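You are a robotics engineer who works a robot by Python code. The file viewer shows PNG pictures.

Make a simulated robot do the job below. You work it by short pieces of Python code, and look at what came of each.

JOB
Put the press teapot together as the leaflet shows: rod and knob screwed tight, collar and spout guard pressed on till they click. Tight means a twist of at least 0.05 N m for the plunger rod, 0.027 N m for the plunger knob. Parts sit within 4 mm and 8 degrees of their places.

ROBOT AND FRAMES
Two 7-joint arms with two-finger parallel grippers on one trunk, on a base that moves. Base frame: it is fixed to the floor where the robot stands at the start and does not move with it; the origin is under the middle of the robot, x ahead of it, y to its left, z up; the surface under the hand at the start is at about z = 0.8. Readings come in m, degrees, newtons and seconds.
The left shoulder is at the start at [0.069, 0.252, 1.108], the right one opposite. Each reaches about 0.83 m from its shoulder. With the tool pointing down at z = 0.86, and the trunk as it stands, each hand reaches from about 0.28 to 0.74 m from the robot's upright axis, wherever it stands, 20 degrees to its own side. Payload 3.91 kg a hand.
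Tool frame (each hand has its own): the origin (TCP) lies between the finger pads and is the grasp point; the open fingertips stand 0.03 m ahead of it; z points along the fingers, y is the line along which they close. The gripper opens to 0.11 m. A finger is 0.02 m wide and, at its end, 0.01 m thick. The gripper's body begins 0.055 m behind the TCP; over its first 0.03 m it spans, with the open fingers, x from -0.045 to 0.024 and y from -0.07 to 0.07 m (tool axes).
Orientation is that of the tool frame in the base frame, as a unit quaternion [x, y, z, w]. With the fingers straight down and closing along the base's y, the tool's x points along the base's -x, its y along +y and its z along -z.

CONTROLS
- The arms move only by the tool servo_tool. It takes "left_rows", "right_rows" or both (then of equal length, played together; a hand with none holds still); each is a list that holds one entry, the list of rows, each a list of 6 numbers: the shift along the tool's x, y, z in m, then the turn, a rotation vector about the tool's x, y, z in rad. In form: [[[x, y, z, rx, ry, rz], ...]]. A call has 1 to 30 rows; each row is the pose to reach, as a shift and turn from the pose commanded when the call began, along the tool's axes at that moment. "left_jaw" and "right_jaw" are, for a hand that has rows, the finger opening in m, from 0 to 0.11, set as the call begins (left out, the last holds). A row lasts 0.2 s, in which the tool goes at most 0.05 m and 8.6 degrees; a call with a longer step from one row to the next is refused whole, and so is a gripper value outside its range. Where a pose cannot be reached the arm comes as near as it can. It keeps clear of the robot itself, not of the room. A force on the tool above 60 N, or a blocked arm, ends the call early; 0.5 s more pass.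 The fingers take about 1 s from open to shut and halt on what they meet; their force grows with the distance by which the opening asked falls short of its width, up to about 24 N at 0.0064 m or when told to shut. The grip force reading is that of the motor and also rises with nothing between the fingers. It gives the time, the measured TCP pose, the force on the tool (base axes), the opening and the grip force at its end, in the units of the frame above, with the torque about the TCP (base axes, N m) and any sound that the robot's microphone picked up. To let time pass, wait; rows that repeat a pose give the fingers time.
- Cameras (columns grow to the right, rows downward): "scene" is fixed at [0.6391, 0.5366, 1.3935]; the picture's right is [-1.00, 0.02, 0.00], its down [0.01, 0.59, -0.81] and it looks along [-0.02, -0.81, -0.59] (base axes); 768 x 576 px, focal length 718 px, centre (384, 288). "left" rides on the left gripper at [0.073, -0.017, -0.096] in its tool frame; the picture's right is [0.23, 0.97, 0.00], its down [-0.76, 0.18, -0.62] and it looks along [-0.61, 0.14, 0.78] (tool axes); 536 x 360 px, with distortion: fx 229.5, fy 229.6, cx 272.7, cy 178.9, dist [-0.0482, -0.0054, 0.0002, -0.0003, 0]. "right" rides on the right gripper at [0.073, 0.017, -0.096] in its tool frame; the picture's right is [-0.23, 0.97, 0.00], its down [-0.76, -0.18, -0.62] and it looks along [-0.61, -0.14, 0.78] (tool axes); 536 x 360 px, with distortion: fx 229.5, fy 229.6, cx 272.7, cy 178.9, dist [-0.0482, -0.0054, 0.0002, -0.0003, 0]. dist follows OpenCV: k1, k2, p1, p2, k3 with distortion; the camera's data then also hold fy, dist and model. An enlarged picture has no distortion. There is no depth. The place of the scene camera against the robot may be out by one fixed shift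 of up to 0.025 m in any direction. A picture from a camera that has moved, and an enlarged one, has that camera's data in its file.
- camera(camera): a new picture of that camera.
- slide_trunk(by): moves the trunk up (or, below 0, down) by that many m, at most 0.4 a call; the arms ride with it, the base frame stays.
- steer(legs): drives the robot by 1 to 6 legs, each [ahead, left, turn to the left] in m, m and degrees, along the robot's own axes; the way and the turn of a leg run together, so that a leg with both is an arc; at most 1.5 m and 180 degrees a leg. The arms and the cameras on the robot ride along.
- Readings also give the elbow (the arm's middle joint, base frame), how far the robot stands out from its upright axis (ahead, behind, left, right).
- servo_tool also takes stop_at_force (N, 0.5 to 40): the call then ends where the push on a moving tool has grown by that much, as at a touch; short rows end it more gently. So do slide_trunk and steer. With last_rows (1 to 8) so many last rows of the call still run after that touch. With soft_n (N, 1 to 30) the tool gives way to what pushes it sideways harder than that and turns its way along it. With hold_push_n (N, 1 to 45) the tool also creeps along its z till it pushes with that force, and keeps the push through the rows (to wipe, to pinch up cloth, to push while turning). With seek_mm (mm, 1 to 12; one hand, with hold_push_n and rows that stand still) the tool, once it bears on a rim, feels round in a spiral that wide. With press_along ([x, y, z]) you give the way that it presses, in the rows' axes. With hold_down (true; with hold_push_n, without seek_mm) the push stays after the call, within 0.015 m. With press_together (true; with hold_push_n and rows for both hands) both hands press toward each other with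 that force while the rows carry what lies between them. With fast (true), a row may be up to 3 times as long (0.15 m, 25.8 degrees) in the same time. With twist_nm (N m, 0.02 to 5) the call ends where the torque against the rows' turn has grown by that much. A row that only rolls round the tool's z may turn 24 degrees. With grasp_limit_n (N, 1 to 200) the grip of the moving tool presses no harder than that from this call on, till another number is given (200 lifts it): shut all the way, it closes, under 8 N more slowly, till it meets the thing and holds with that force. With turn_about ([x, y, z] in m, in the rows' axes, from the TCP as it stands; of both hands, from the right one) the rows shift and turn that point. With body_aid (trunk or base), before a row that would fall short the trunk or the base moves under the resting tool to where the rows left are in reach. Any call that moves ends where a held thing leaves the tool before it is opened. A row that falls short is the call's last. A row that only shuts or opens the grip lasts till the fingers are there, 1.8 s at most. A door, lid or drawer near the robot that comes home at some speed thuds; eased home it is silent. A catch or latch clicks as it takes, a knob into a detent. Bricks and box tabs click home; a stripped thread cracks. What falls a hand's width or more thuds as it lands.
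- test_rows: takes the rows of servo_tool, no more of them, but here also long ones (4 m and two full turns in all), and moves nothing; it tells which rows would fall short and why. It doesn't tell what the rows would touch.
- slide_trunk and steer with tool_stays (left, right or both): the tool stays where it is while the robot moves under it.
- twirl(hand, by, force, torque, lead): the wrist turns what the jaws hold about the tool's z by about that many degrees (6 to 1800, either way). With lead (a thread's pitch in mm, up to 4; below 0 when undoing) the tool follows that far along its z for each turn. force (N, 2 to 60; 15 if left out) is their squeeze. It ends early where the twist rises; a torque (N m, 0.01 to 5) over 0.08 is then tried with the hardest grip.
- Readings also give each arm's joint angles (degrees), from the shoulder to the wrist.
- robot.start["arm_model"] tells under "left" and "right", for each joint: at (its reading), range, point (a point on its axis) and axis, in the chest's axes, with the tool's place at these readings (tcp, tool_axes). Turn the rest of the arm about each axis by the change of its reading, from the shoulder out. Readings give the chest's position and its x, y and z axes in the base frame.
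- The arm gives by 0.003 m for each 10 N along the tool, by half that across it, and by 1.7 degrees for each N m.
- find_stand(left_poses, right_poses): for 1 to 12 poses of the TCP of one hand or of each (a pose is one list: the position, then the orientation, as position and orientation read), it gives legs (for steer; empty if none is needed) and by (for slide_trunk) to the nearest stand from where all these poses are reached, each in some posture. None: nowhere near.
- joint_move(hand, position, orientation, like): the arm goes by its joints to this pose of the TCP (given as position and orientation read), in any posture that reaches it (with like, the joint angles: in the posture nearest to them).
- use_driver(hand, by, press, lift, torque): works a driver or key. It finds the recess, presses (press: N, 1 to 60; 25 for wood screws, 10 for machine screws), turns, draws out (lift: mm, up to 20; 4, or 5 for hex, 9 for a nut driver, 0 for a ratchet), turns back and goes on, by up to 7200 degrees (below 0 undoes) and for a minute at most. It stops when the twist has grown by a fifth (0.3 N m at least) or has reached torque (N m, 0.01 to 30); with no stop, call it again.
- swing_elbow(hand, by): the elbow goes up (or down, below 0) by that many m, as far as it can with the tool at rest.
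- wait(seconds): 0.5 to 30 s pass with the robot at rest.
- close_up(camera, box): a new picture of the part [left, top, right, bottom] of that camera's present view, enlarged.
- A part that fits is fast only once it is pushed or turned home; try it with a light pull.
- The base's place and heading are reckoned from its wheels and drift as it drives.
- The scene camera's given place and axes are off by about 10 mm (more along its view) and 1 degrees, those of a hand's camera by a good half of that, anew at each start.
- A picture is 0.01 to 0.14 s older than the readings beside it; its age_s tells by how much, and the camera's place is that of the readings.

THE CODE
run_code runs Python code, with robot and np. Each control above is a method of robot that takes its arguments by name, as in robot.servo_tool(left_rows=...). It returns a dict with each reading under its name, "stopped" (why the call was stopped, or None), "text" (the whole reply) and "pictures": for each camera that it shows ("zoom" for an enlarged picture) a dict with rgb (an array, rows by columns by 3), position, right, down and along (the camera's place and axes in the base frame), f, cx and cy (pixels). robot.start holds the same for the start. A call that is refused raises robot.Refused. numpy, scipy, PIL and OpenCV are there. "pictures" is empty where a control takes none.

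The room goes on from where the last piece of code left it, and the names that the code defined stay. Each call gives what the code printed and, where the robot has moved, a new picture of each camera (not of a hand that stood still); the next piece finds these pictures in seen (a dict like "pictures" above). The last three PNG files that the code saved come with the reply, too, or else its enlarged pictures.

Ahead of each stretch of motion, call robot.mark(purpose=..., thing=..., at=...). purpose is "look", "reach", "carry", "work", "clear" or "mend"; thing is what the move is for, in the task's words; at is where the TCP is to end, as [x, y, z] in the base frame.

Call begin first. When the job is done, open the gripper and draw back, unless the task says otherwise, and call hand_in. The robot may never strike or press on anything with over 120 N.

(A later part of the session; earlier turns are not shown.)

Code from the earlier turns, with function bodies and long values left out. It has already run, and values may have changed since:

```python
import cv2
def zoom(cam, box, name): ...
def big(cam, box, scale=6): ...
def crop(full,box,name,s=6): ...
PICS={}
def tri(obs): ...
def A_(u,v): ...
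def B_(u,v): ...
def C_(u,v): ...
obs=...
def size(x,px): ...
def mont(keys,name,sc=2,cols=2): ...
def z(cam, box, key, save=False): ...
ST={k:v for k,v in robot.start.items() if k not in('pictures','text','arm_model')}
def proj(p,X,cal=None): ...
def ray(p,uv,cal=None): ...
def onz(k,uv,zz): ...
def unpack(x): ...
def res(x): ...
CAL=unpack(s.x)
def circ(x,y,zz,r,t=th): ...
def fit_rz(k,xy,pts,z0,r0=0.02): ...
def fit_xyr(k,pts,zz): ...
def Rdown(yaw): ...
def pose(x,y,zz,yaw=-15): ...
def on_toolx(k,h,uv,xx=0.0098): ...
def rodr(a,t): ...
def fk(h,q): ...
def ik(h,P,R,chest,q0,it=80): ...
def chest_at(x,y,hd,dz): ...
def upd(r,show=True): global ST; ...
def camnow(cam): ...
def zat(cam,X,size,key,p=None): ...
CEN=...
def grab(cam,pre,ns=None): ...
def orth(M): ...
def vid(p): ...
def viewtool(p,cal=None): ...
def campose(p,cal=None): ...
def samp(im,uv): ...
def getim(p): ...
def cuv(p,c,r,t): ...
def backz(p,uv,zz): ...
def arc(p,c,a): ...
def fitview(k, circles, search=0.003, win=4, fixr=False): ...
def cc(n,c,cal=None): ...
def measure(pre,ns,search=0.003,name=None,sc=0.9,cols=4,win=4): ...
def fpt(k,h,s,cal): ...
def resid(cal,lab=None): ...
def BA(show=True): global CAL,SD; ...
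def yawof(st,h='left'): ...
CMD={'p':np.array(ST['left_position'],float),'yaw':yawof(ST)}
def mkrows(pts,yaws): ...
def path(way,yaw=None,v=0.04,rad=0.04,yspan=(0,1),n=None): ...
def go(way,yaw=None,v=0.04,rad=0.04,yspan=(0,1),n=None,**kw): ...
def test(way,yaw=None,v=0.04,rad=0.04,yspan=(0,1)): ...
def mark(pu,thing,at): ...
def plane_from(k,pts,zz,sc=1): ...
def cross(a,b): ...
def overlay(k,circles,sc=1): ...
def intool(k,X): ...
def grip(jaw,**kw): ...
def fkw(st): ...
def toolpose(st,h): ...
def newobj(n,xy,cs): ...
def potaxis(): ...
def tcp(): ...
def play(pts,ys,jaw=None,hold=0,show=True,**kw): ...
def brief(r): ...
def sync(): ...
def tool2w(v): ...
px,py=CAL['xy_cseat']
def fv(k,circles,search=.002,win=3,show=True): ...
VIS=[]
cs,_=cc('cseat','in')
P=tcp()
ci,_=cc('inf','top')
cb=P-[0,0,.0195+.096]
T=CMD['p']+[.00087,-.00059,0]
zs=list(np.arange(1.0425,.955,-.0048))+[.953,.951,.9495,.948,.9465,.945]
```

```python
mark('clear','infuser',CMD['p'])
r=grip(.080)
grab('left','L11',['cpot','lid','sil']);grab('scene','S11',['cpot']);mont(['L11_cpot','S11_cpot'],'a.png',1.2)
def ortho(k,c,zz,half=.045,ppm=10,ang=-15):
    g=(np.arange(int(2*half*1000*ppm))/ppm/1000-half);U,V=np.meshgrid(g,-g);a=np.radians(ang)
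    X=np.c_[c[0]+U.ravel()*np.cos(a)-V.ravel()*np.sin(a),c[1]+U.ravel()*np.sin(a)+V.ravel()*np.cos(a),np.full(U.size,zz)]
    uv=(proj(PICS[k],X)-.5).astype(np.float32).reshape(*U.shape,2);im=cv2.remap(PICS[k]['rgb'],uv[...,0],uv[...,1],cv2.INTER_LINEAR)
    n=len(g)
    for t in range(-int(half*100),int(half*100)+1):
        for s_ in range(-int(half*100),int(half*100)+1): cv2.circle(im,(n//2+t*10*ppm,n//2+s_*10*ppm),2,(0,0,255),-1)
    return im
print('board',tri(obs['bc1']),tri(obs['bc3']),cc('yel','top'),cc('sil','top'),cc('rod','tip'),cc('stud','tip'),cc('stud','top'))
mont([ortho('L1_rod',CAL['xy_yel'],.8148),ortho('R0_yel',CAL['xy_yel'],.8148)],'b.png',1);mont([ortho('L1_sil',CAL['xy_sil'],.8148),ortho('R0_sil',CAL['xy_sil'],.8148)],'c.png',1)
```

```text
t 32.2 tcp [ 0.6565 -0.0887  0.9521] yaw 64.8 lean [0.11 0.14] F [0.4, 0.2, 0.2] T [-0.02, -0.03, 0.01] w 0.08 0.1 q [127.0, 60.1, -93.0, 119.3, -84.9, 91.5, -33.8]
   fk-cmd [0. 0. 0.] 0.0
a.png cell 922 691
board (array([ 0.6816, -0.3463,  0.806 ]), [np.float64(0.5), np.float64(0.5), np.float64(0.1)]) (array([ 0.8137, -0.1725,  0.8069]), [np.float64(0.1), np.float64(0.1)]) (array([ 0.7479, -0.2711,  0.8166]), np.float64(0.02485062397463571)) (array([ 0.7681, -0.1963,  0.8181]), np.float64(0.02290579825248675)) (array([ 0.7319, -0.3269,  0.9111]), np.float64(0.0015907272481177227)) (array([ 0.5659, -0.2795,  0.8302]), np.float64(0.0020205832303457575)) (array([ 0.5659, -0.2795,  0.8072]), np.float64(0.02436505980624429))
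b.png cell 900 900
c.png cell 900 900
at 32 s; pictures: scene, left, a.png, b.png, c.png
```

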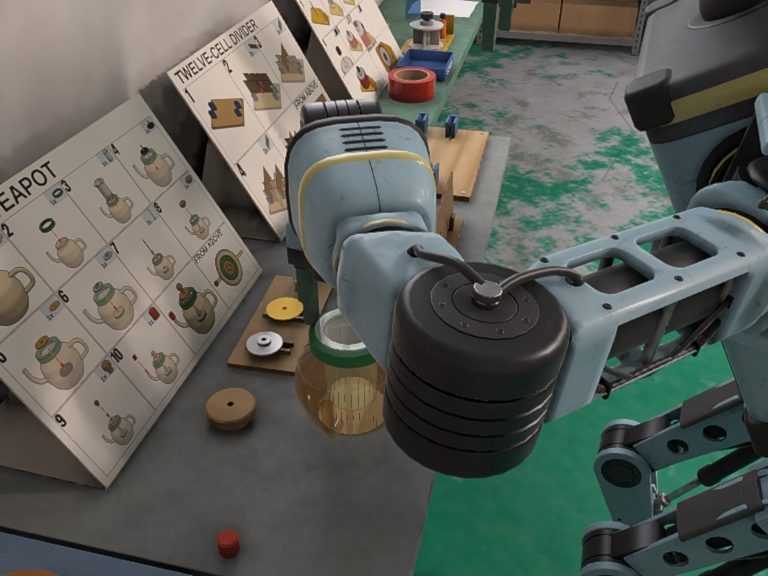

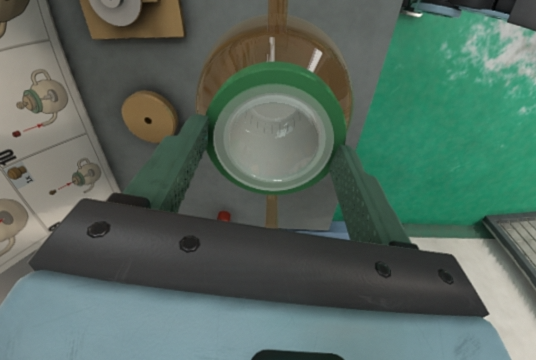

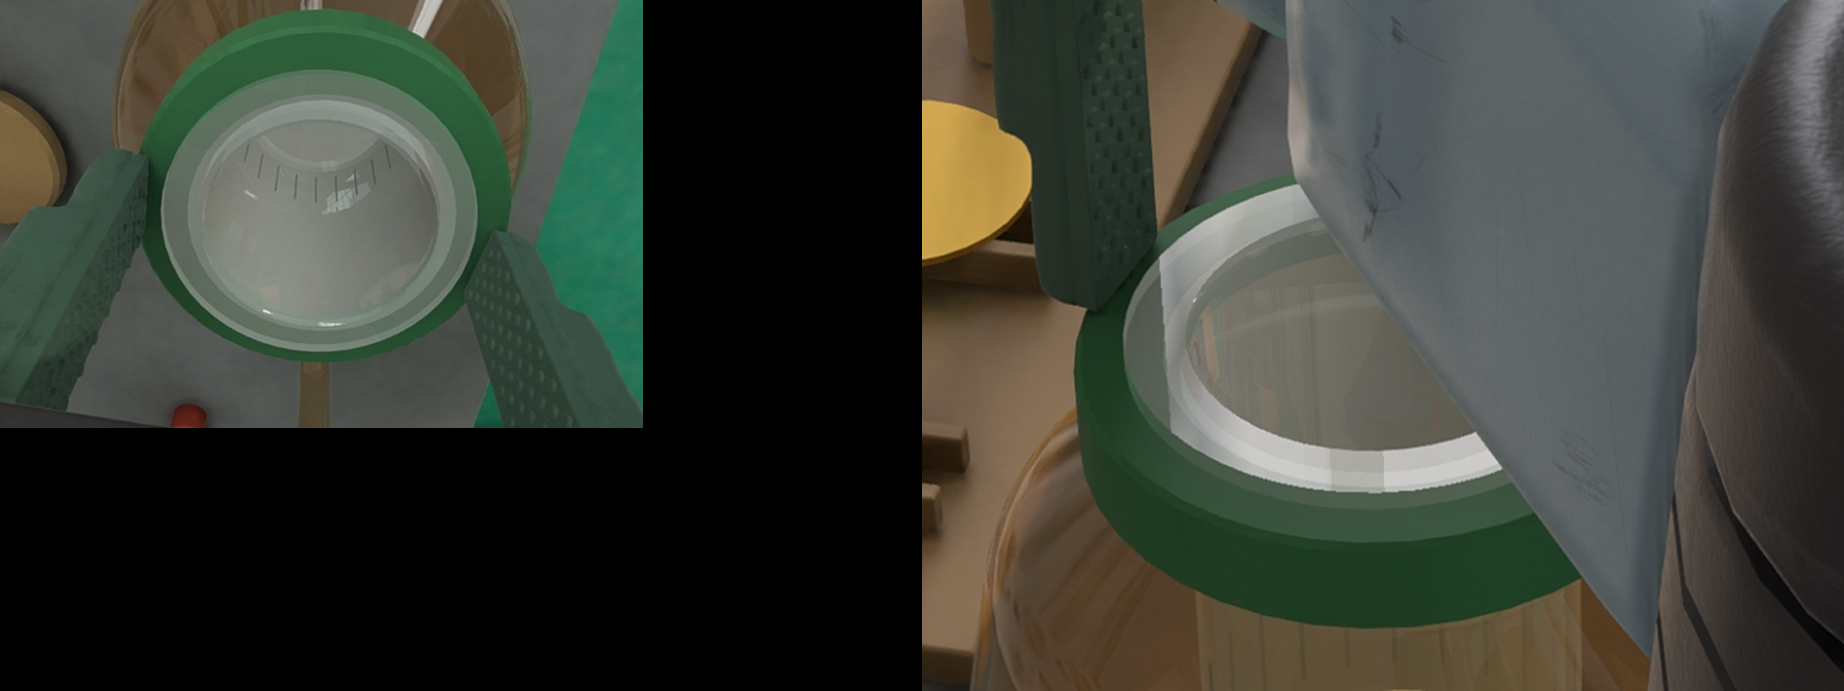

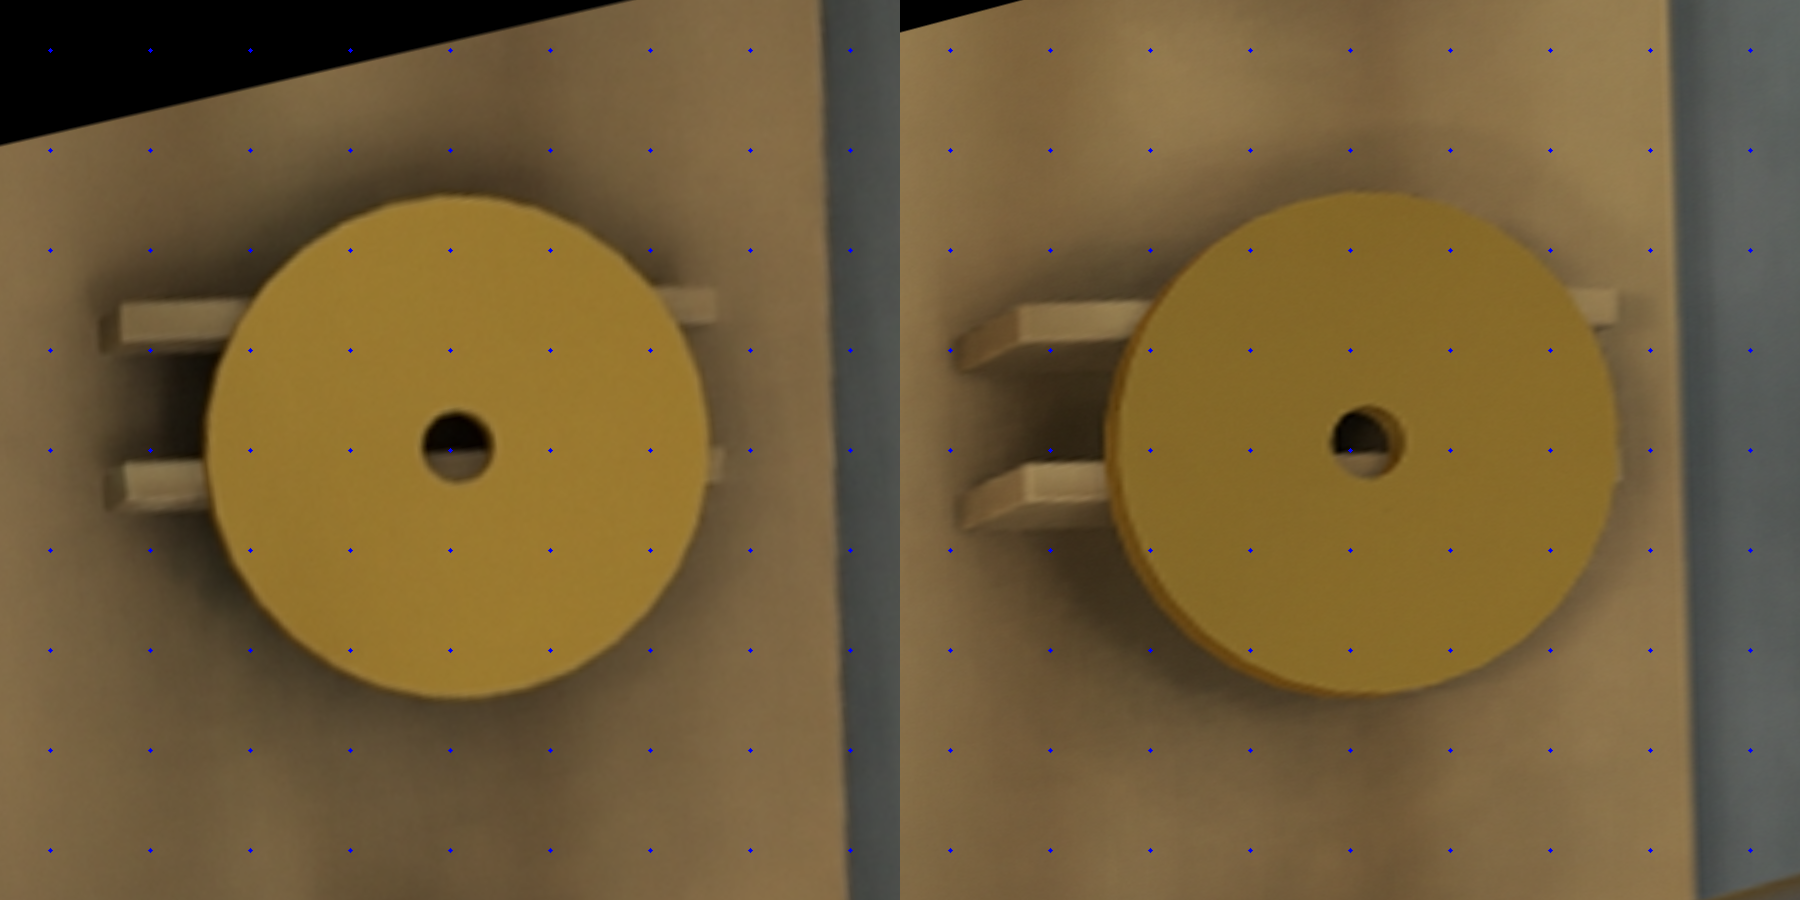

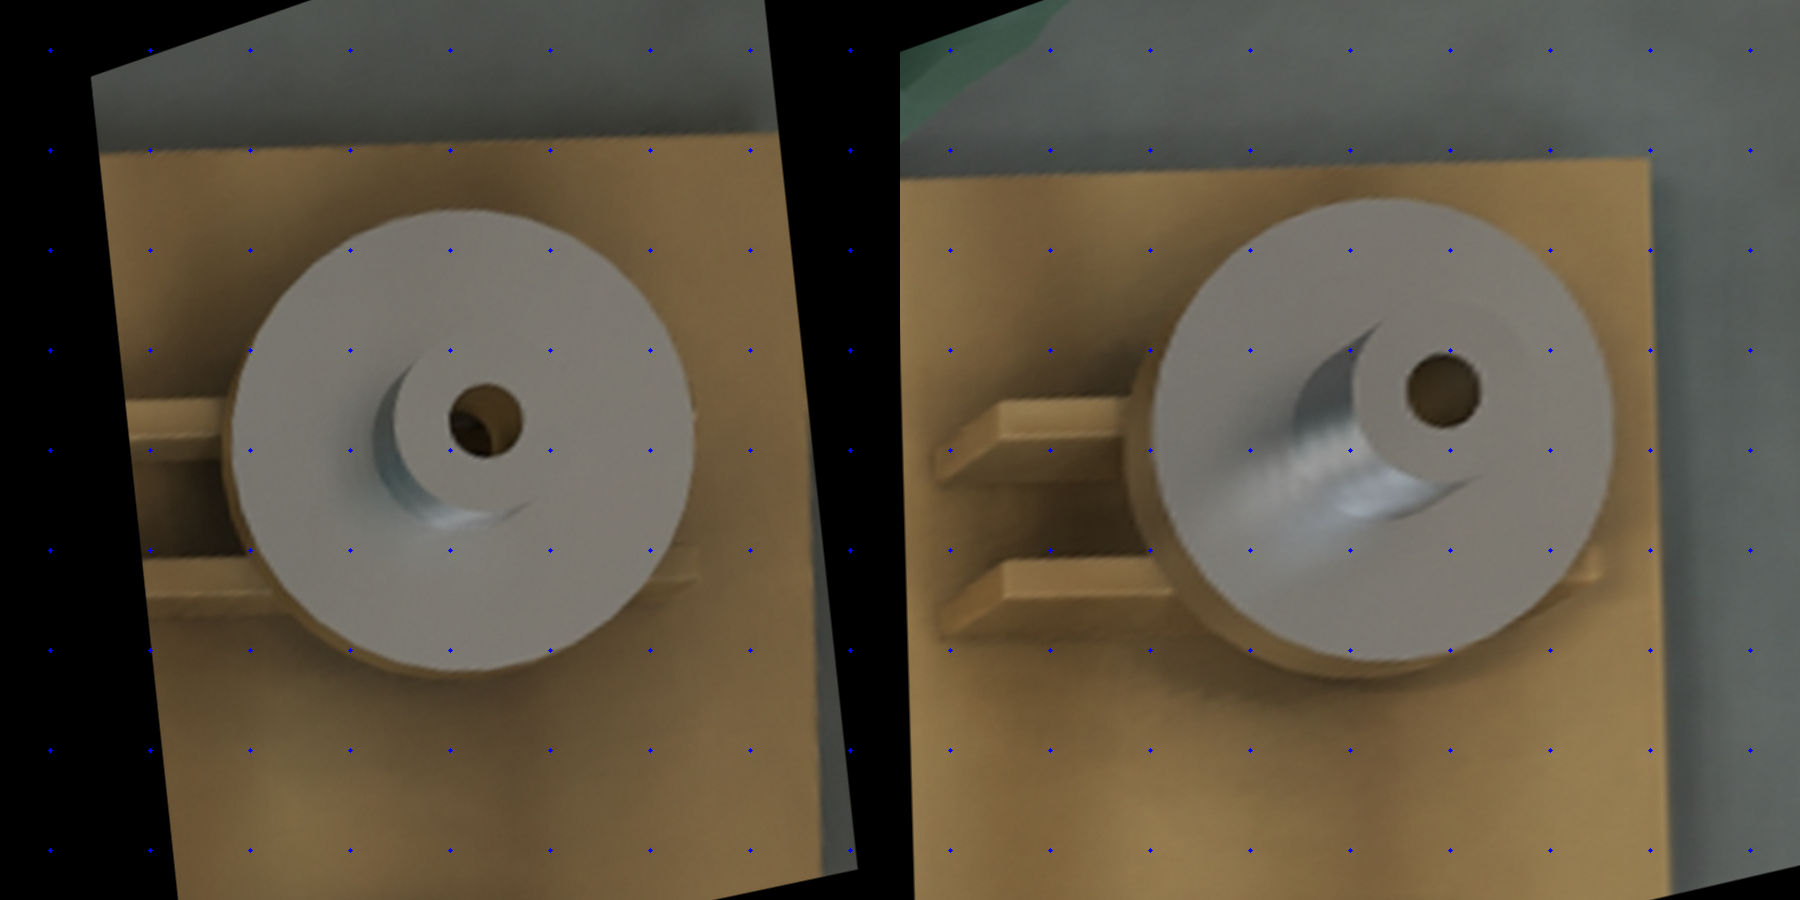

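```python
def t2w(yaw,v): return Rdown(yaw).as_matrix()@np.array(v,float)
cy_,_=cc('yel','top');T=cy_+t2w(15,[-.003,0,0])+[.0003,.0007,0]
mark('reach','filter mesh',[T[0],T[1],.838])
P=CMD['p'].copy()
r=go([P+[0,0,.03],[T[0],T[1],.97],[T[0],T[1],.864]],15,jaw=.080,rad=[.022,.06],yspan=(.1,.7))
grab('left','L12',['yel','sil','rod']);zat('scene',tcp()+[0,0,.02],.17,'S12')
VIS=[];fv('L12_yel',[(cy_,.025,None),(cy_,.0036,None)])
mont(['S12'],'a.png',1.5)
```

```text
t 35.3 tcp [ 0.7519 -0.2696  0.8638] yaw 15.3 lean [-0.17  0.05] F [0.3, 0.8, 0.3] T [0.0, -0.01, -0.01] w 0.08 0.1 q [115.7, 24.7, -93.8, 75.2, -91.6, 84.2, -91.8]
   fk-cmd [ 0.78  0.03 -0.25] 0.29
L12_yel (array([ 747.85, -270.49,  816.63]), 'dia 49.68 q 0.98', array([ 3.99,  0.11, 47.14]))
L12_yel (array([ 747.87, -270.49,  816.63]), 'dia 7.18 q 0.94', array([ 3.96,  0.09, 47.14]))
a.png cell 1152 864
at 35 s; pictures: scene, left, a.png
```

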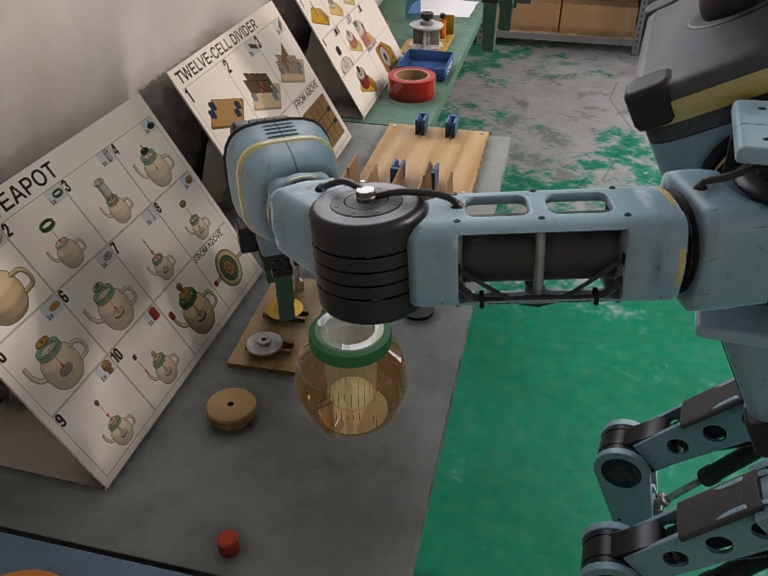

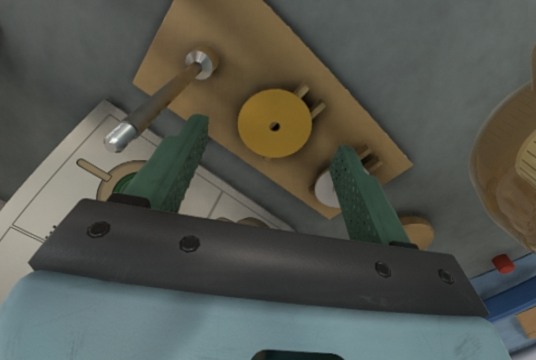

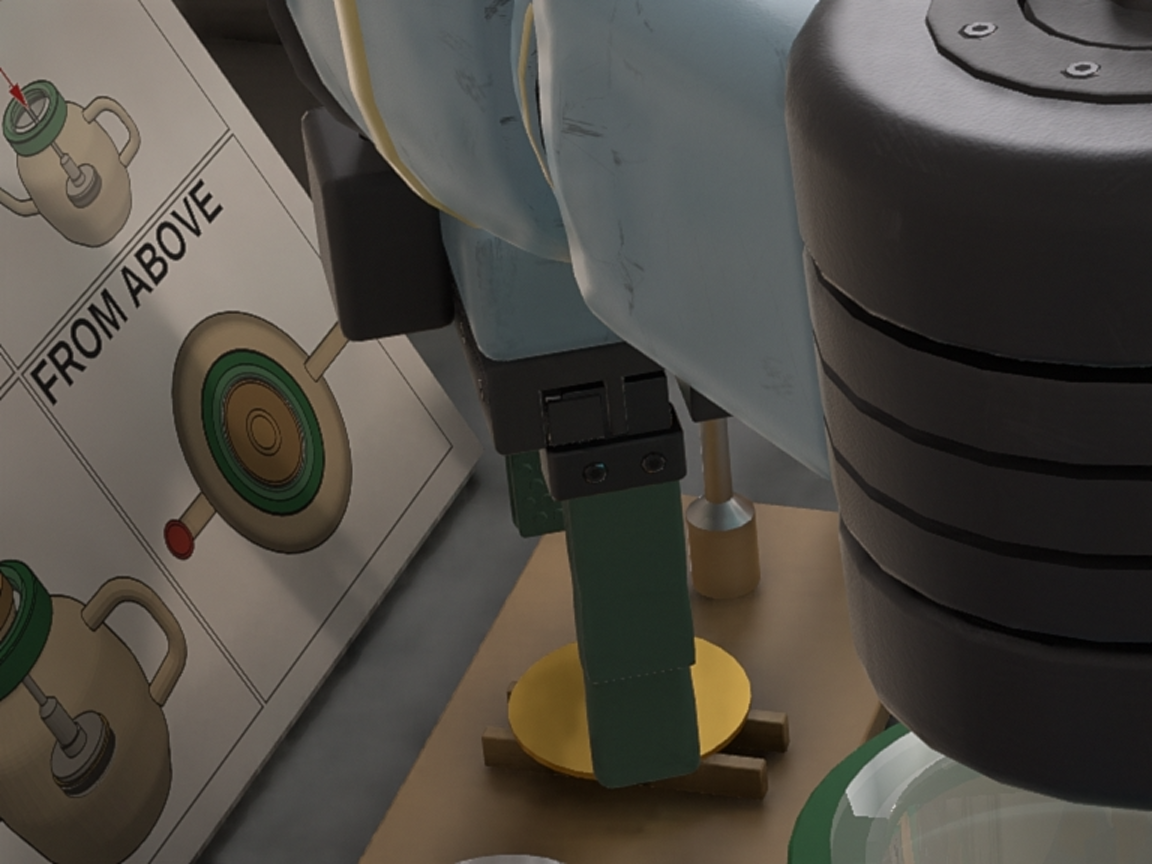

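```python
sync();T=CMD['p']+tool2w([.0007,.0001,0]);T[2]=.8382
r=go([T],v=.008,jaw=.058)
grab('left','L13',['yel']);VIS=[];o=fv('L13_yel',[(cy_,.025,None),(cy_,.0036,None)])
d=intool('L13_yel',o[1]['c'])
if abs(d[1])<.001 and abs(ST['left_force'][2])<2:
    r=grip(0.0,grasp_limit_n=14)
    grab('left','L14',['yel']);o=fv('L14_yel',[(cy_,.025,None),(cy_,.0036,None)])
mont(VIS,'a.png',1.5)
```

```text
t 36.8 tcp [ 0.7506 -0.2696  0.8375] yaw 15.2 lean [-0.07  0.11] F [-0.1, 1.1, 0.1] T [-0.01, -0.03, 0.0] w 0.0582 0.1 q [113.4, 24.3, -94.7, 74.5, -93.2, 81.9, -91.9]
   fk-cmd [-0.58  0.12 -0.72] -0.06
L13_yel (array([ 747.23, -270.85,  816.63]), 'dia 49.48 q 0.89', array([ 3.56, -0.42, 20.86]))
L13_yel (array([ 747.26, -270.84,  816.63]), 'dia 7.14 q 0.94', array([ 3.52, -0.42, 20.86]))
t 37.5 tcp [ 0.7507 -0.269   0.8374] yaw 15.2 lean [-0.08  0.11] F [0.5, -0.9, 0.0] T [0.01, 0.03, -0.02] w 0.0486 13.1 q [113.4, 24.4, -94.7, 74.6, -93.2, 81.9, -91.9]
   fk-cmd [-0.49  0.71 -0.75] -0.06
L14_yel (array([ 747.17, -269.83,  816.63]), 'dia 49.48 q 0.70', array([ 3.58,  0.04, 20.82]))
L14_yel (array([ 747.23, -269.76,  816.63]), 'dia 7.14 q 0.96', array([ 3.5 ,  0.09, 20.82]))
a.png cell 804 536
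at 38 s; pictures: scene, left, a.png
```

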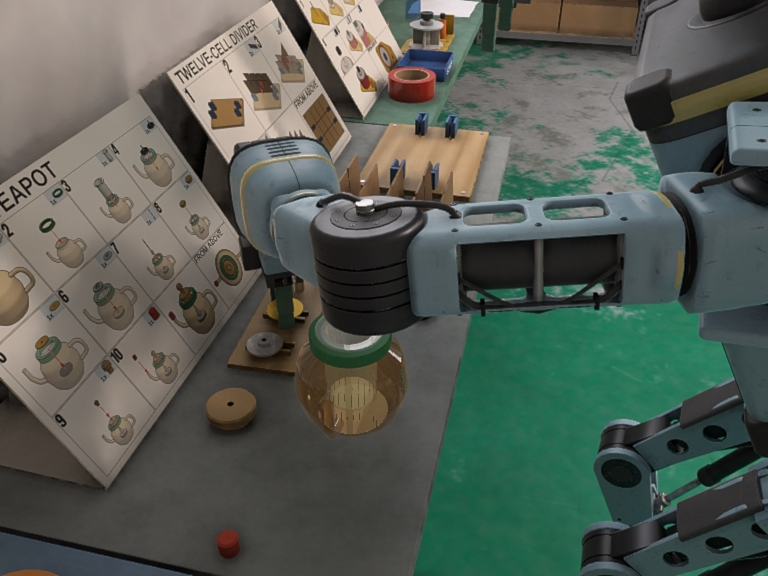

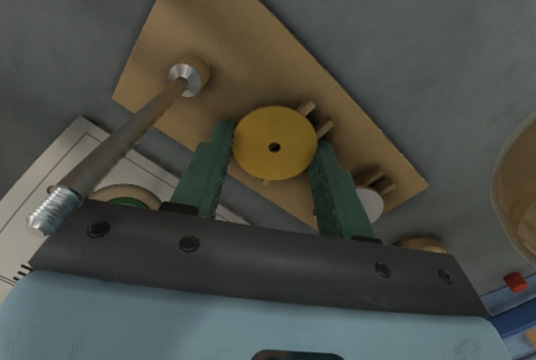

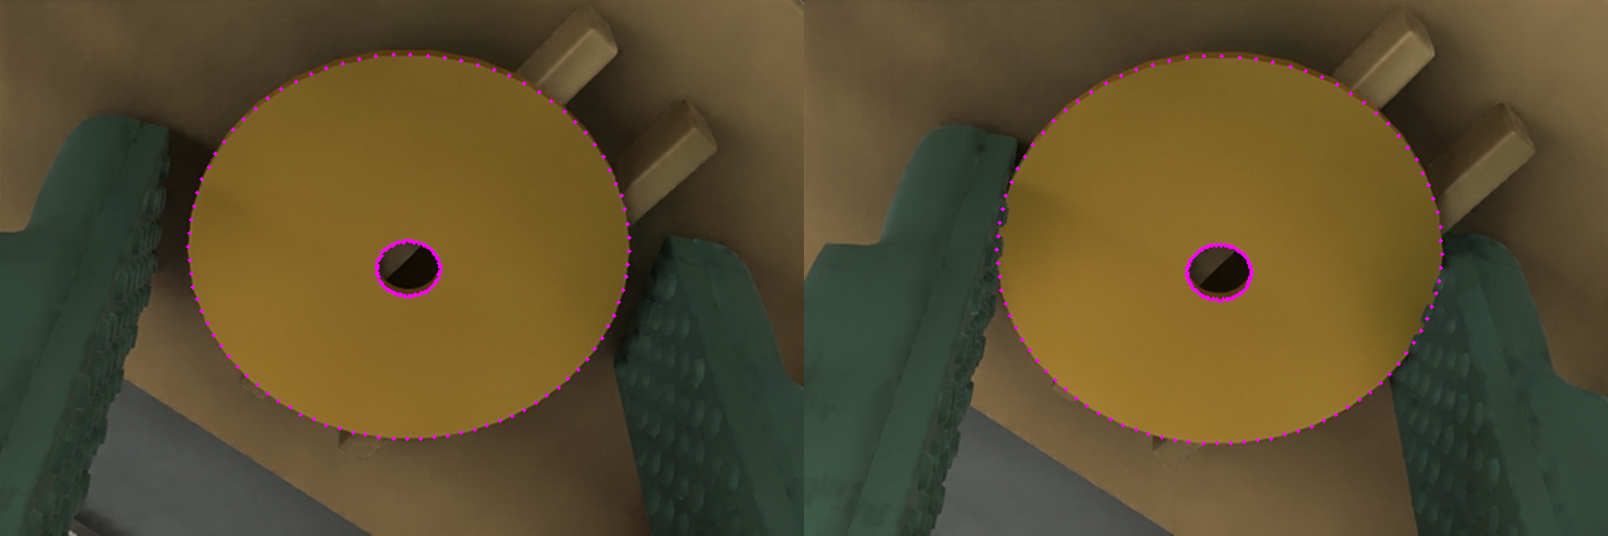

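```python
def vert(k,bot,top,zb):
    X=onz(k,bot,zb);o,d=ray(PICS[k],top);t=((X-o)[:2]@d[:2])/(d[:2]@d[:2]);return X,o+t*d
cbs=[vert('S0',A_(*b),A_(*t),.8065) for b,t in[((1084,410),(1067,127)),((1280,363),(1270,82)),((946,320),(924,40)),((588,344),(551,65))]]
for c_ in cbs: print(c_)
sx,sy=CAL['xy_stud'];sz=CAL['c_stud_tip'][0]
T=np.array([sx,sy+.0006,sz+.0075+.0214])-t2w(70,[.0033,.0001,0])
if max(c_[1][2] for c_ in cbs)<.9:
    mark('carry','filter mesh',[T[0],T[1],.8325])
    P=CMD['p'].copy()
    pts,ys=path([[P[0],P[1],.91],[T[0],T[1],.90],T],70,v=.028,rad=[.035,.035],yspan=(.3,.9))
    r=play([P+[0,0,.0015],P+[0,0,.004]]+list(pts),[CMD['yaw']]*2+list(ys))
    CEN['h']=(tcp()-[0,0,.035],.075)
    grab('left','L15',['h','stud','knob','yel','sil']);grab('scene','S15',['h']);mont(['L15_h','S15_h'],'a.png',1.2)
```

```text
(array([ 0.5852, -0.3385,  0.8065]), array([ 0.5902, -0.3388,  0.8866]))
(array([ 0.5358, -0.3568,  0.8065]), array([ 0.5412, -0.3574,  0.8865]))
(array([ 0.6175, -0.3792,  0.8065]), array([ 0.6223, -0.3793,  0.8872]))
(array([ 0.7067, -0.372 ,  0.8065]), array([ 0.7111, -0.3717,  0.8868]))
t 41.0 tcp [ 0.5657 -0.2756  0.8585] yaw 69.7 lean [-0.13  0.01] F [-0.4, -0.8, -0.9] T [0.01, -0.02, -0.02] w 0.0482 12.7 q [116.3, 26.4, -97.1, 112.2, -95.5, 83.2, -1.8]
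   fk-cmd [-1.48  0.23 -0.63] -0.31
a.png cell 922 691
at 41 s; pictures: scene, left, a.png
```

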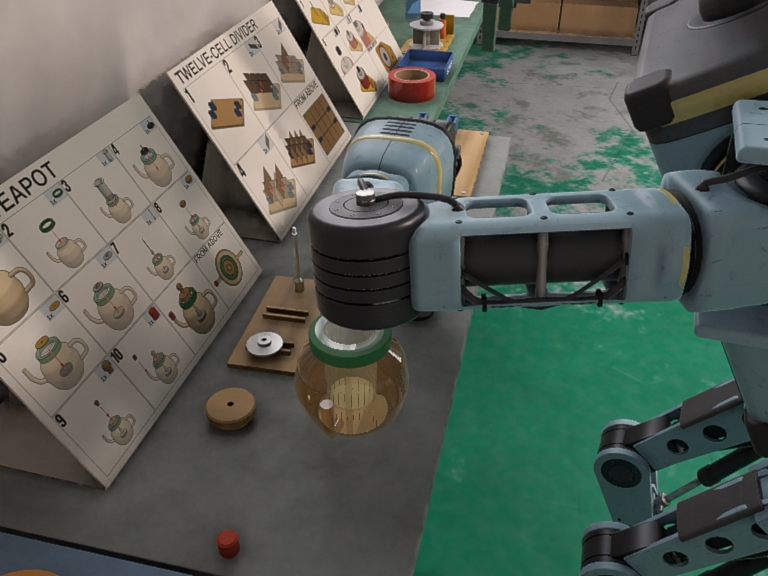

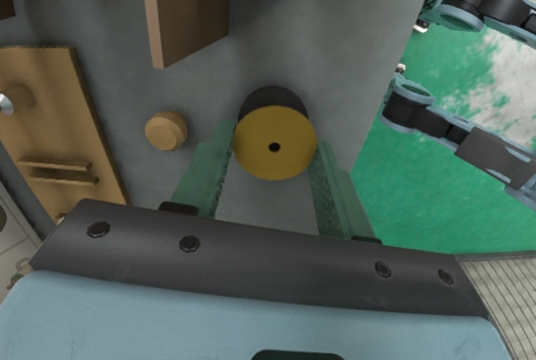

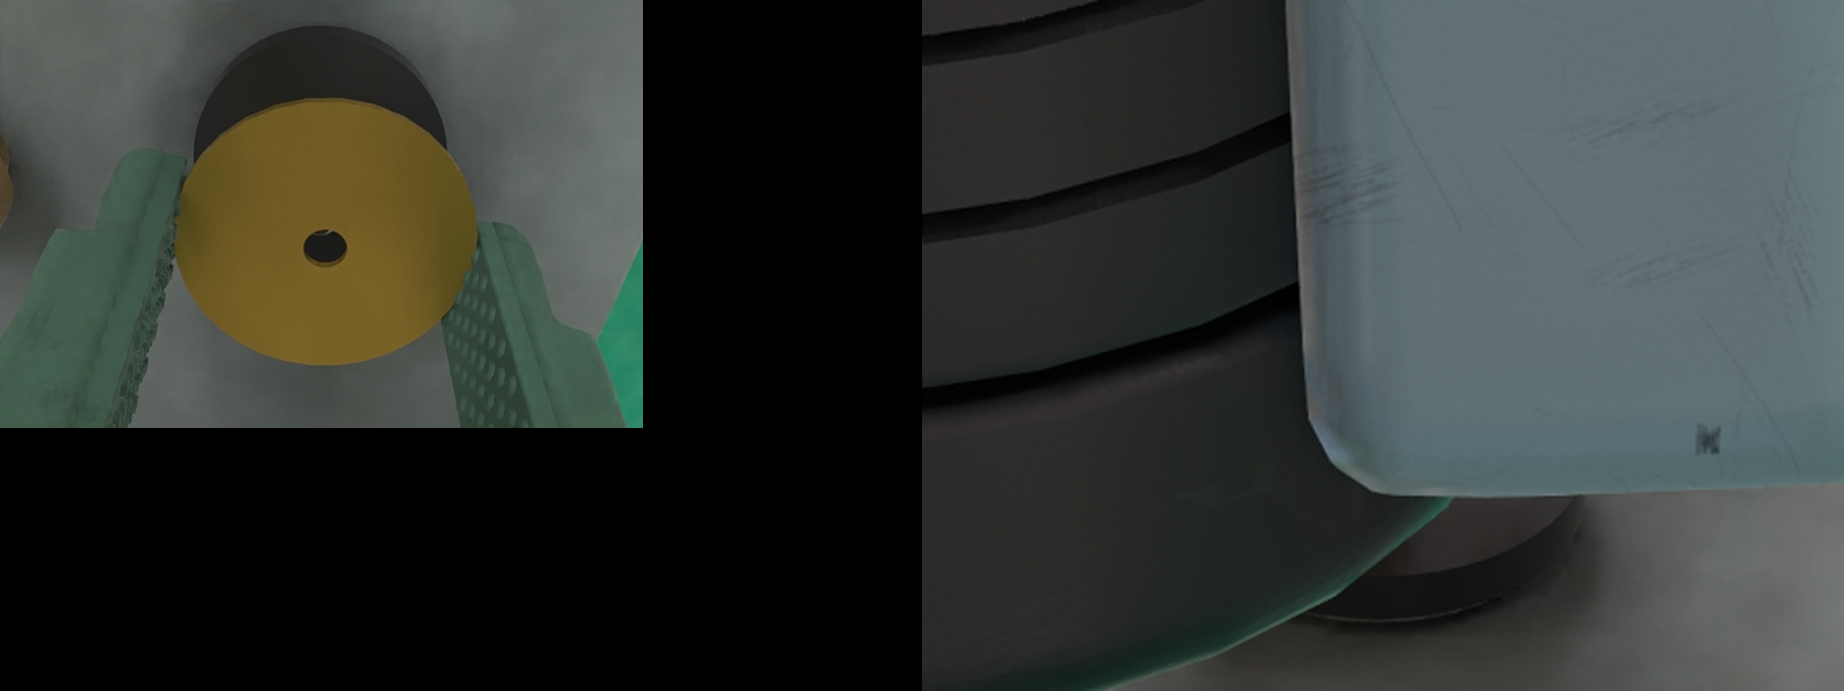

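```python
VIS=[];P,R=toolpose(ST,'left')
ch=P+R@[.0035,.0001,.0214]
o1=fv('L15_h',[(ch,.02485,None),(ch,.0036,None)])
cb,rb=cc('stud','top')
o2=fv('L15_stud',[(cb,rb,(-85,85))],.0015,2.5);o3=fv('L15_stud',[(cb-[0,0,.0057],rb,(-65,65))],.0015,2.5)
measure('L15',['knob'])
zat('left',ch,.02,'t1');VIS.append(overlay('t1',[(np.r_[o2[0]['c'][:2],sz],.002),(np.r_[o2[0]['c'][:2],sz-.0015],.003)]))
print(cb,rb);mont(VIS,'a.png',1.5)
```

```text
L15_h (array([ 564.28, -278.85,  837.1 ]), 'dia 50.01 q 0.76', array([ 3.54,  0.1 , 21.4 ]))
L15_h (array([ 564.35, -278.49,  837.1 ]), 'dia 7.17 q 0.92', array([ 3.18,  0.15, 21.4 ]))
L15_stud (array([ 565.18, -279.22,  807.23]), 'dia 48.69 q 0.95', array([ 3.56, -0.94, 51.27]))
L15_stud (array([ 565.16, -279.28,  801.53]), 'dia 48.71 q 0.85', array([ 3.62, -0.95, 56.97]))
L15_knob top d [-1.01  0.21] dia 17.87 q 0.85
[ 0.5659 -0.2795  0.8072] 0.02436505980624429
a.png cell 804 536
at 41 s; pictures: a.png
```

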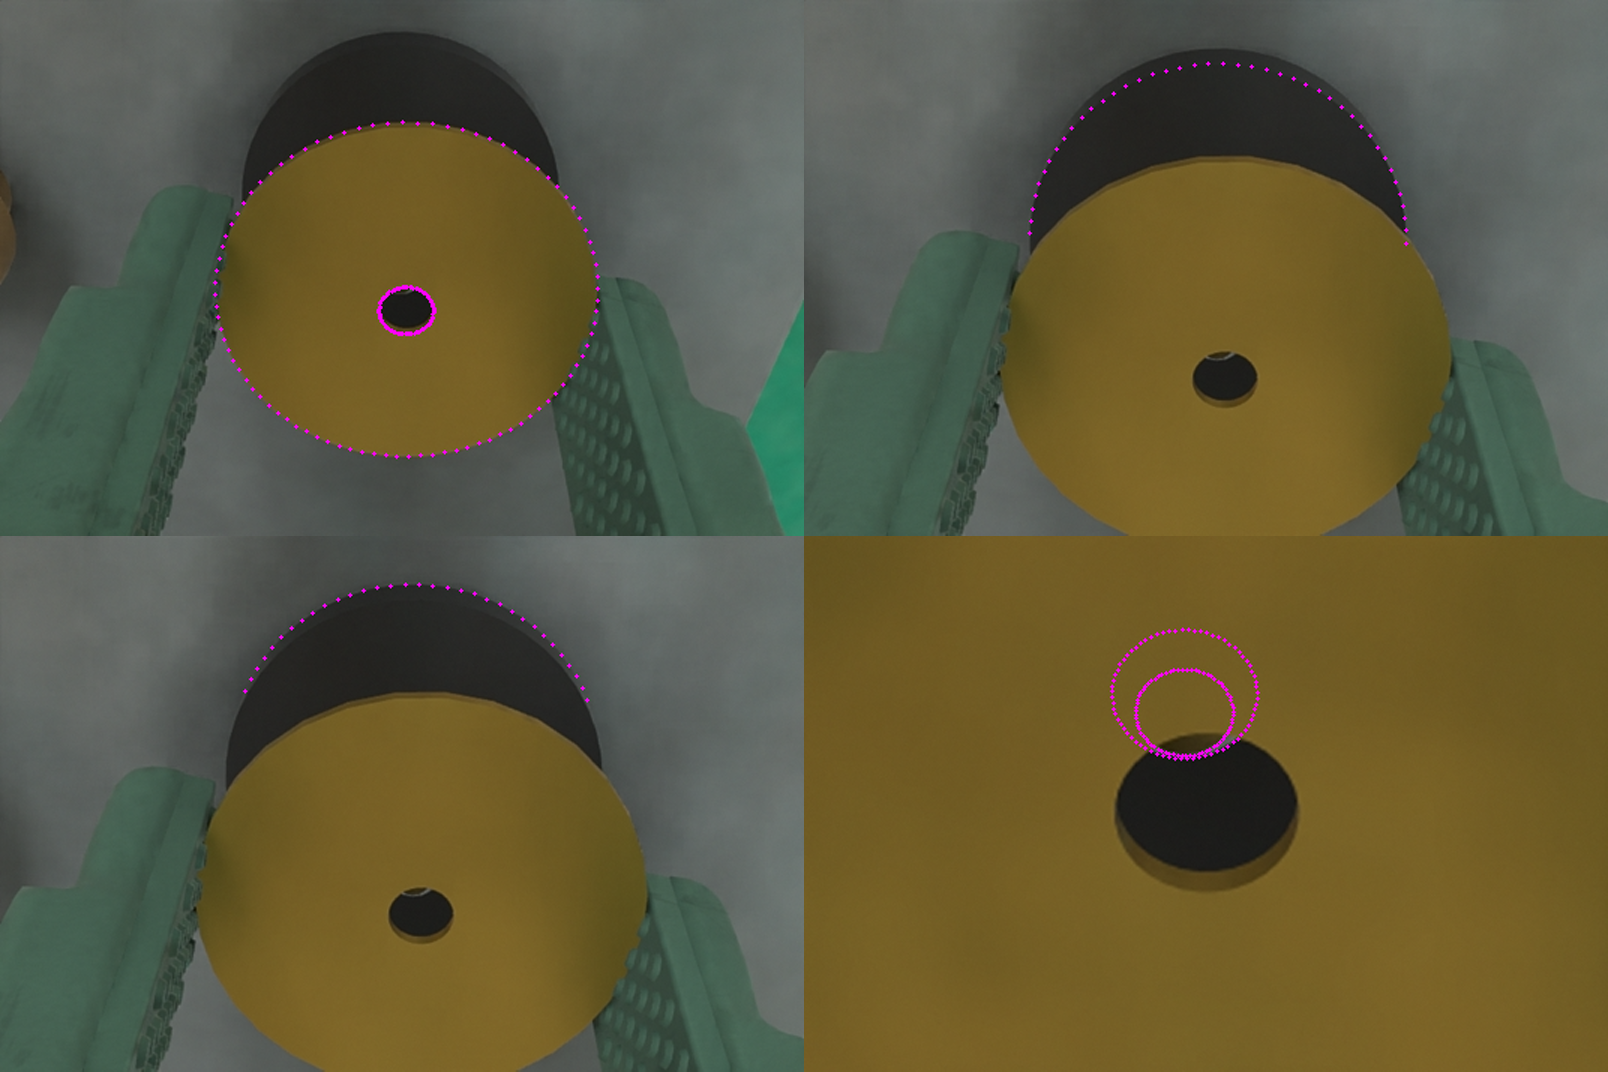

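```python
sync();T=CMD['p']+np.r_[(o2[0]['c']-o1[1]['c'])[:2],0]
zs=[.857,.855,.853,.851,.849,.846,.842,.838,.835,.8325]
r=play([[T[0],T[1],q] for q in zs],[CMD['yaw']]*len(zs),stop_at_force=2.5)
CEN['h']=(tcp()-[0,0,.02],.07)
grab('left','L16',['h','stud','knob']);mont(['L16_h'],'a.png',2)
```

```text
t 43.6 tcp [ 0.5671 -0.2769  0.8381] yaw 69.7 lean [-0.1  -0.05] F [-0.3, 0.1, 0.7] T [0.01, 0.05, -0.02] w 0.0482 12.9 q [114.3, 26.0, -98.4, 111.0, -97.9, 81.7, -2.2]
   | stopped in row 10 (left hand): the force on the tool changed by as much as was asked; the commanded pose now lies on the row's line, as far along as the tool got
   fk-cmd [0. 0. 0.] 0.0
a.png cell 1072 714
at 44 s; pictures: scene, left, a.png
```

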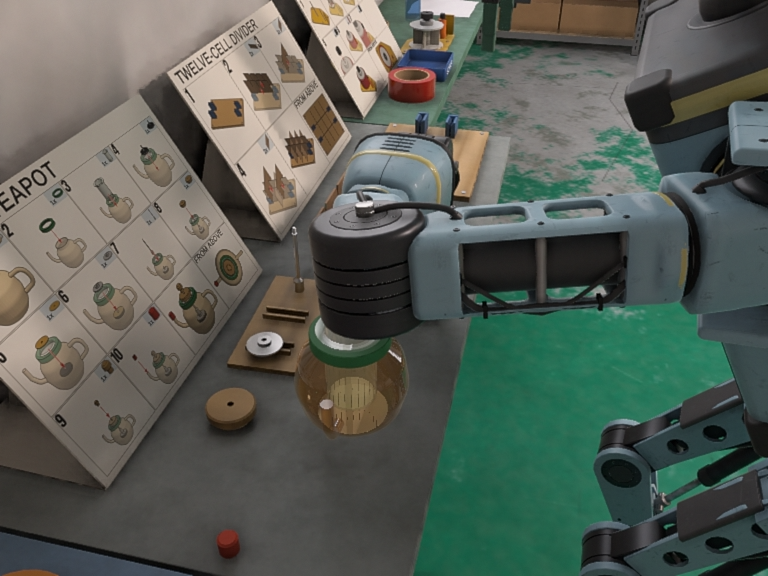

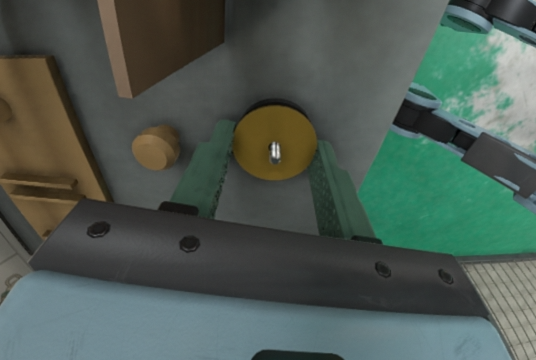

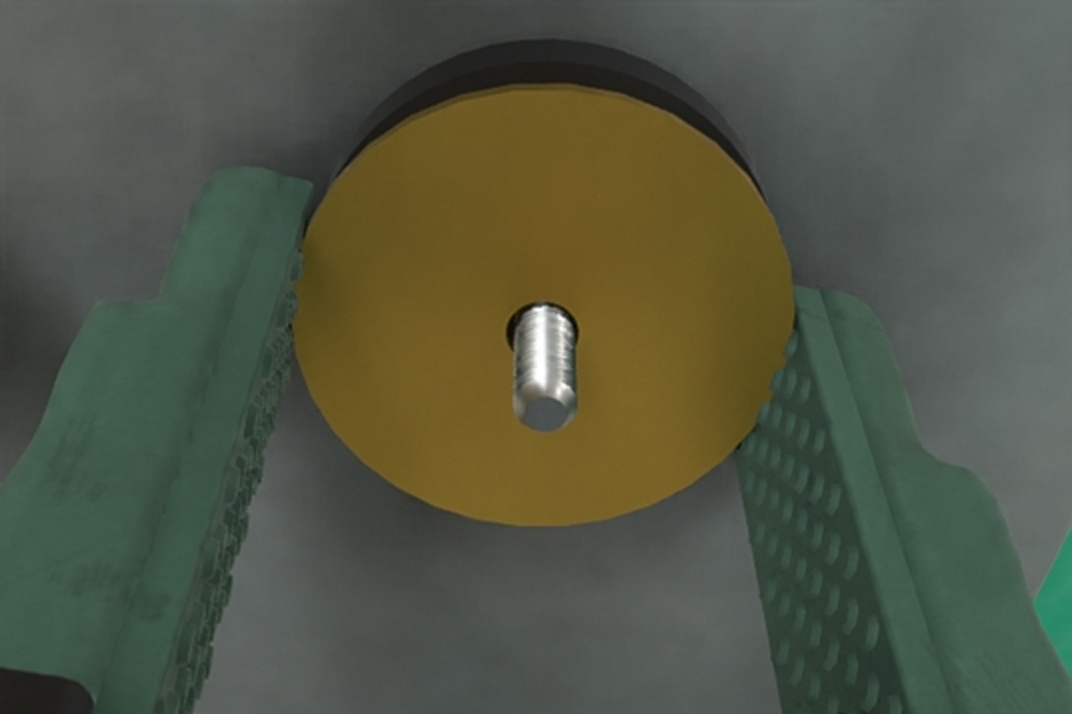

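```python
mark('clear','filter mesh',CMD['p']+[0,0,.04])
r=grip(.060,show=False)
grab('left','L17',['h','knob'])
cs_,_=cc('sil','top');T=cs_+[-.0012,.0004,0];P=CMD['p'].copy()
mark('reach','filter plate',[T[0],T[1],.839])
r=go([[P[0],P[1],.895],[.70,-.235,.90],[T[0],T[1],.895],[T[0],T[1],.8395]],5,v=.035,rad=[.03,.05,.03],yspan=(.35,.85))
grab('left','L18',['sil']);VIS=[];o=fv('L18_sil',[(cs_,.0229,None),(cc('sil','hole')[0],.0036,None)])
mont(['L17_h']+VIS,'a.png',1.5)
```

```text
t 48.3 tcp [ 0.7671 -0.1946  0.8388] yaw 4.9 lean [-0.15  0.07] F [0.2, -0.6, -0.1] T [0.0, -0.02, -0.02] w 0.0603 0.0 q [113.4, 35.6, -94.7, 81.7, -93.4, 81.5, -106.3]
   fk-cmd [ 0.19  1.31 -0.75] -0.07
L18_sil (array([ 767.76, -195.09,  818.1 ]), 'dia 45.84 q 0.99', array([-0.7 , -0.62, 20.66]))
L18_sil (array([ 767.78, -195.07,  824.1 ]), 'dia 7.18 q 1.00', array([-0.7 , -0.6 , 14.65]))
a.png cell 804 536
at 48 s; pictures: scene, left, a.png
```

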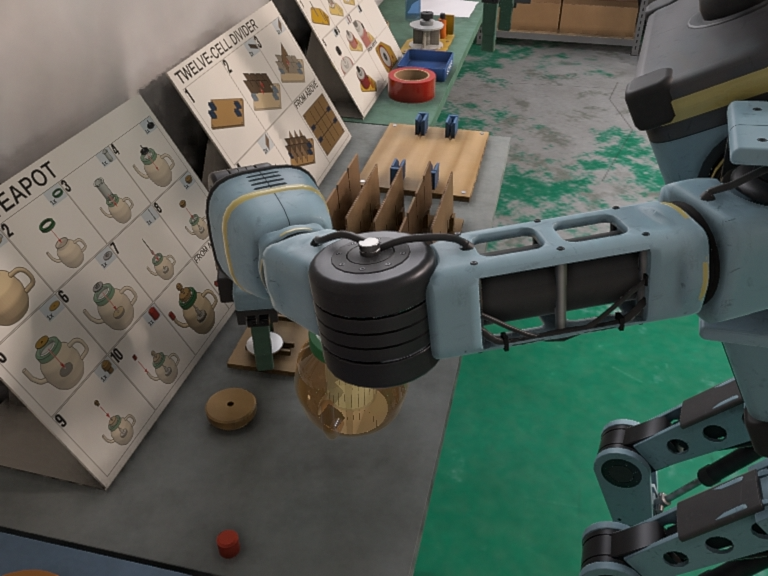

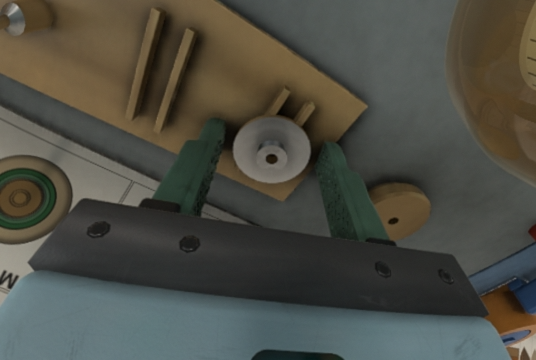

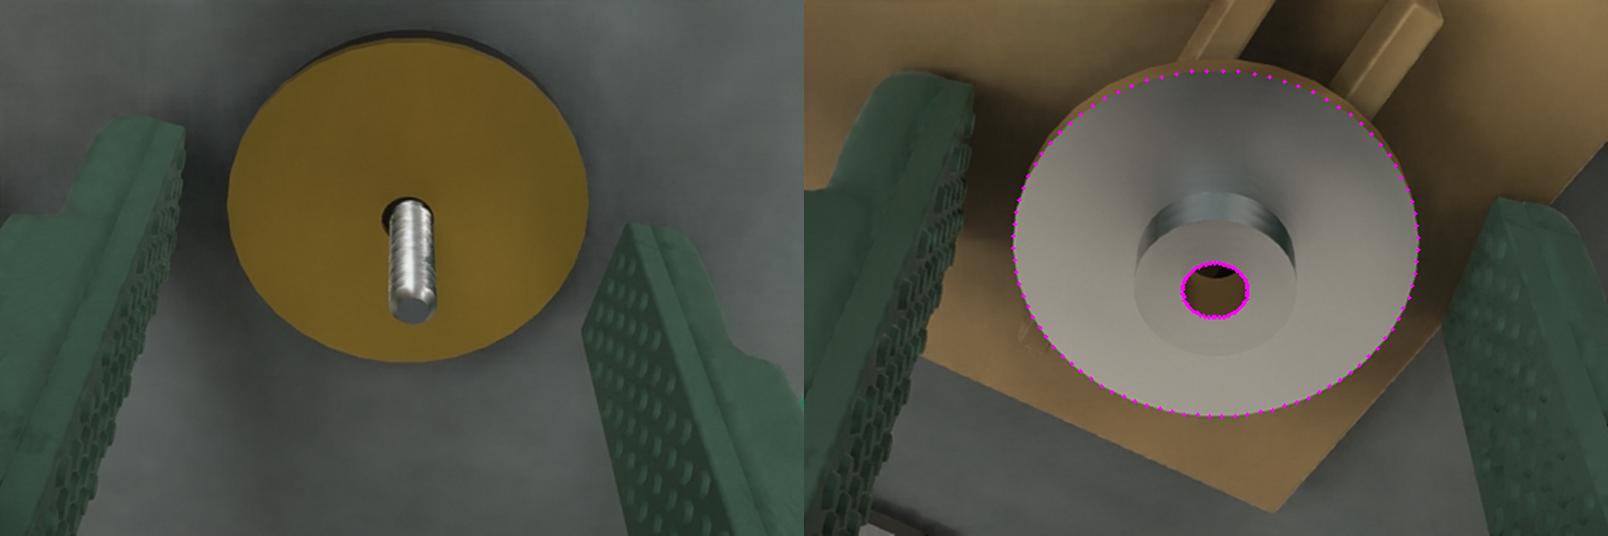

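```python
VIS=[]
o=fv('L17_h',[(np.array([.5655,-.2795,sz]),.002,None)],.0015,2);om=fv('L17_h',[(np.array([.5655,-.2795,.8088]),.02485,None)],.0015,2);measure('L17',['knob'])
d_stud_mesh=(o[0]['c']-om[0]['c'])[:2];print(d_stud_mesh)
r=grip(0.0)
if .042<ST['left_gripper_width']<.047:
    T=np.r_[o[0]['c'][:2],sz+.006+.0237]-t2w(68,[-.0007,0,0])+[.0005,-.0007,0]
    mark('carry','filter plate',[T[0],T[1],.8405])
    P=CMD['p'].copy()
    pts,ys=path([[P[0],P[1],.90],[.70,-.24,.905],[T[0],T[1],.90],T],68,v=.03,rad=[.03,.05,.035],yspan=(.25,.9))
    r=play([P+[0,0,.0015],P+[0,0,.004]]+list(pts),[CMD['yaw']]*2+list(ys))
    CEN['h']=(tcp()-[0,0,.033],.07)
    grab('left','L19',['h','stud','knob'])
    P,R=toolpose(ST,'left');ch=P+R@[-.0007,0,.0207]
    o1=fv('L19_h',[(ch,.0229,None),(ch+[0,0,.006],.0036,None)])
    o2=fv('L19_stud',[(om[0]['c'],.02485,(-85,85))],.0015,2);measure('L19',['knob'])
mont(VIS,'a.png',1.5)
```

```text
L17_h (array([ 565.1 , -279.25,  830.23]), 'dia 4.03 q 0.59', array([3.02, 1.57, 7.74]))
L17_h (array([ 565.6 , -280.16,  808.8 ]), 'dia 49.92 q 0.83', array([ 3.68,  0.77, 29.17]))
L17_knob top d [-0.66  0.03] dia 17.88 q 0.90
[-0.0005  0.0009]
t 49.2 tcp [ 0.7669 -0.1943  0.8379] yaw 5.2 lean [-0.15  0.15] F [-0.3, 0.8, -0.4] T [0.01, 0.0, 0.01] w 0.0441 13.6 q [113.3, 35.6, -94.7, 81.7, -93.5, 81.5, -106.0]
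   fk-cmd [ 0.06  1.61 -1.65] 0.22
t 52.8 tcp [ 0.5657 -0.2804  0.8599] yaw 68.3 lean [-0.16  0.14] F [0.0, -0.6, -0.4] T [0.03, 0.01, 0.01] w 0.0441 13.4 q [116.0, 25.6, -96.3, 111.4, -95.4, 84.0, -3.2]
   fk-cmd [ 0.36  0.22 -0.01] 0.33
L19_h (array([ 565.75, -279.51,  839.22]), 'dia 45.89 q 0.76', array([-0.8,  0.2, 20.7]))
L19_h (array([ 565.82, -279.61,  845.22]), 'dia 7.25 q 1.00', array([-0.74,  0.12, 14.7 ]))
L19_stud (array([ 565.51, -280.41,  808.8 ]), 'dia 49.29 q 0.88', array([ 0.16, -0.01, 51.12]))
L19_knob top d [-0.52  0.23] dia 17.90 q 0.81
a.png cell 804 536
at 53 s; pictures: scene, left, a.png
```

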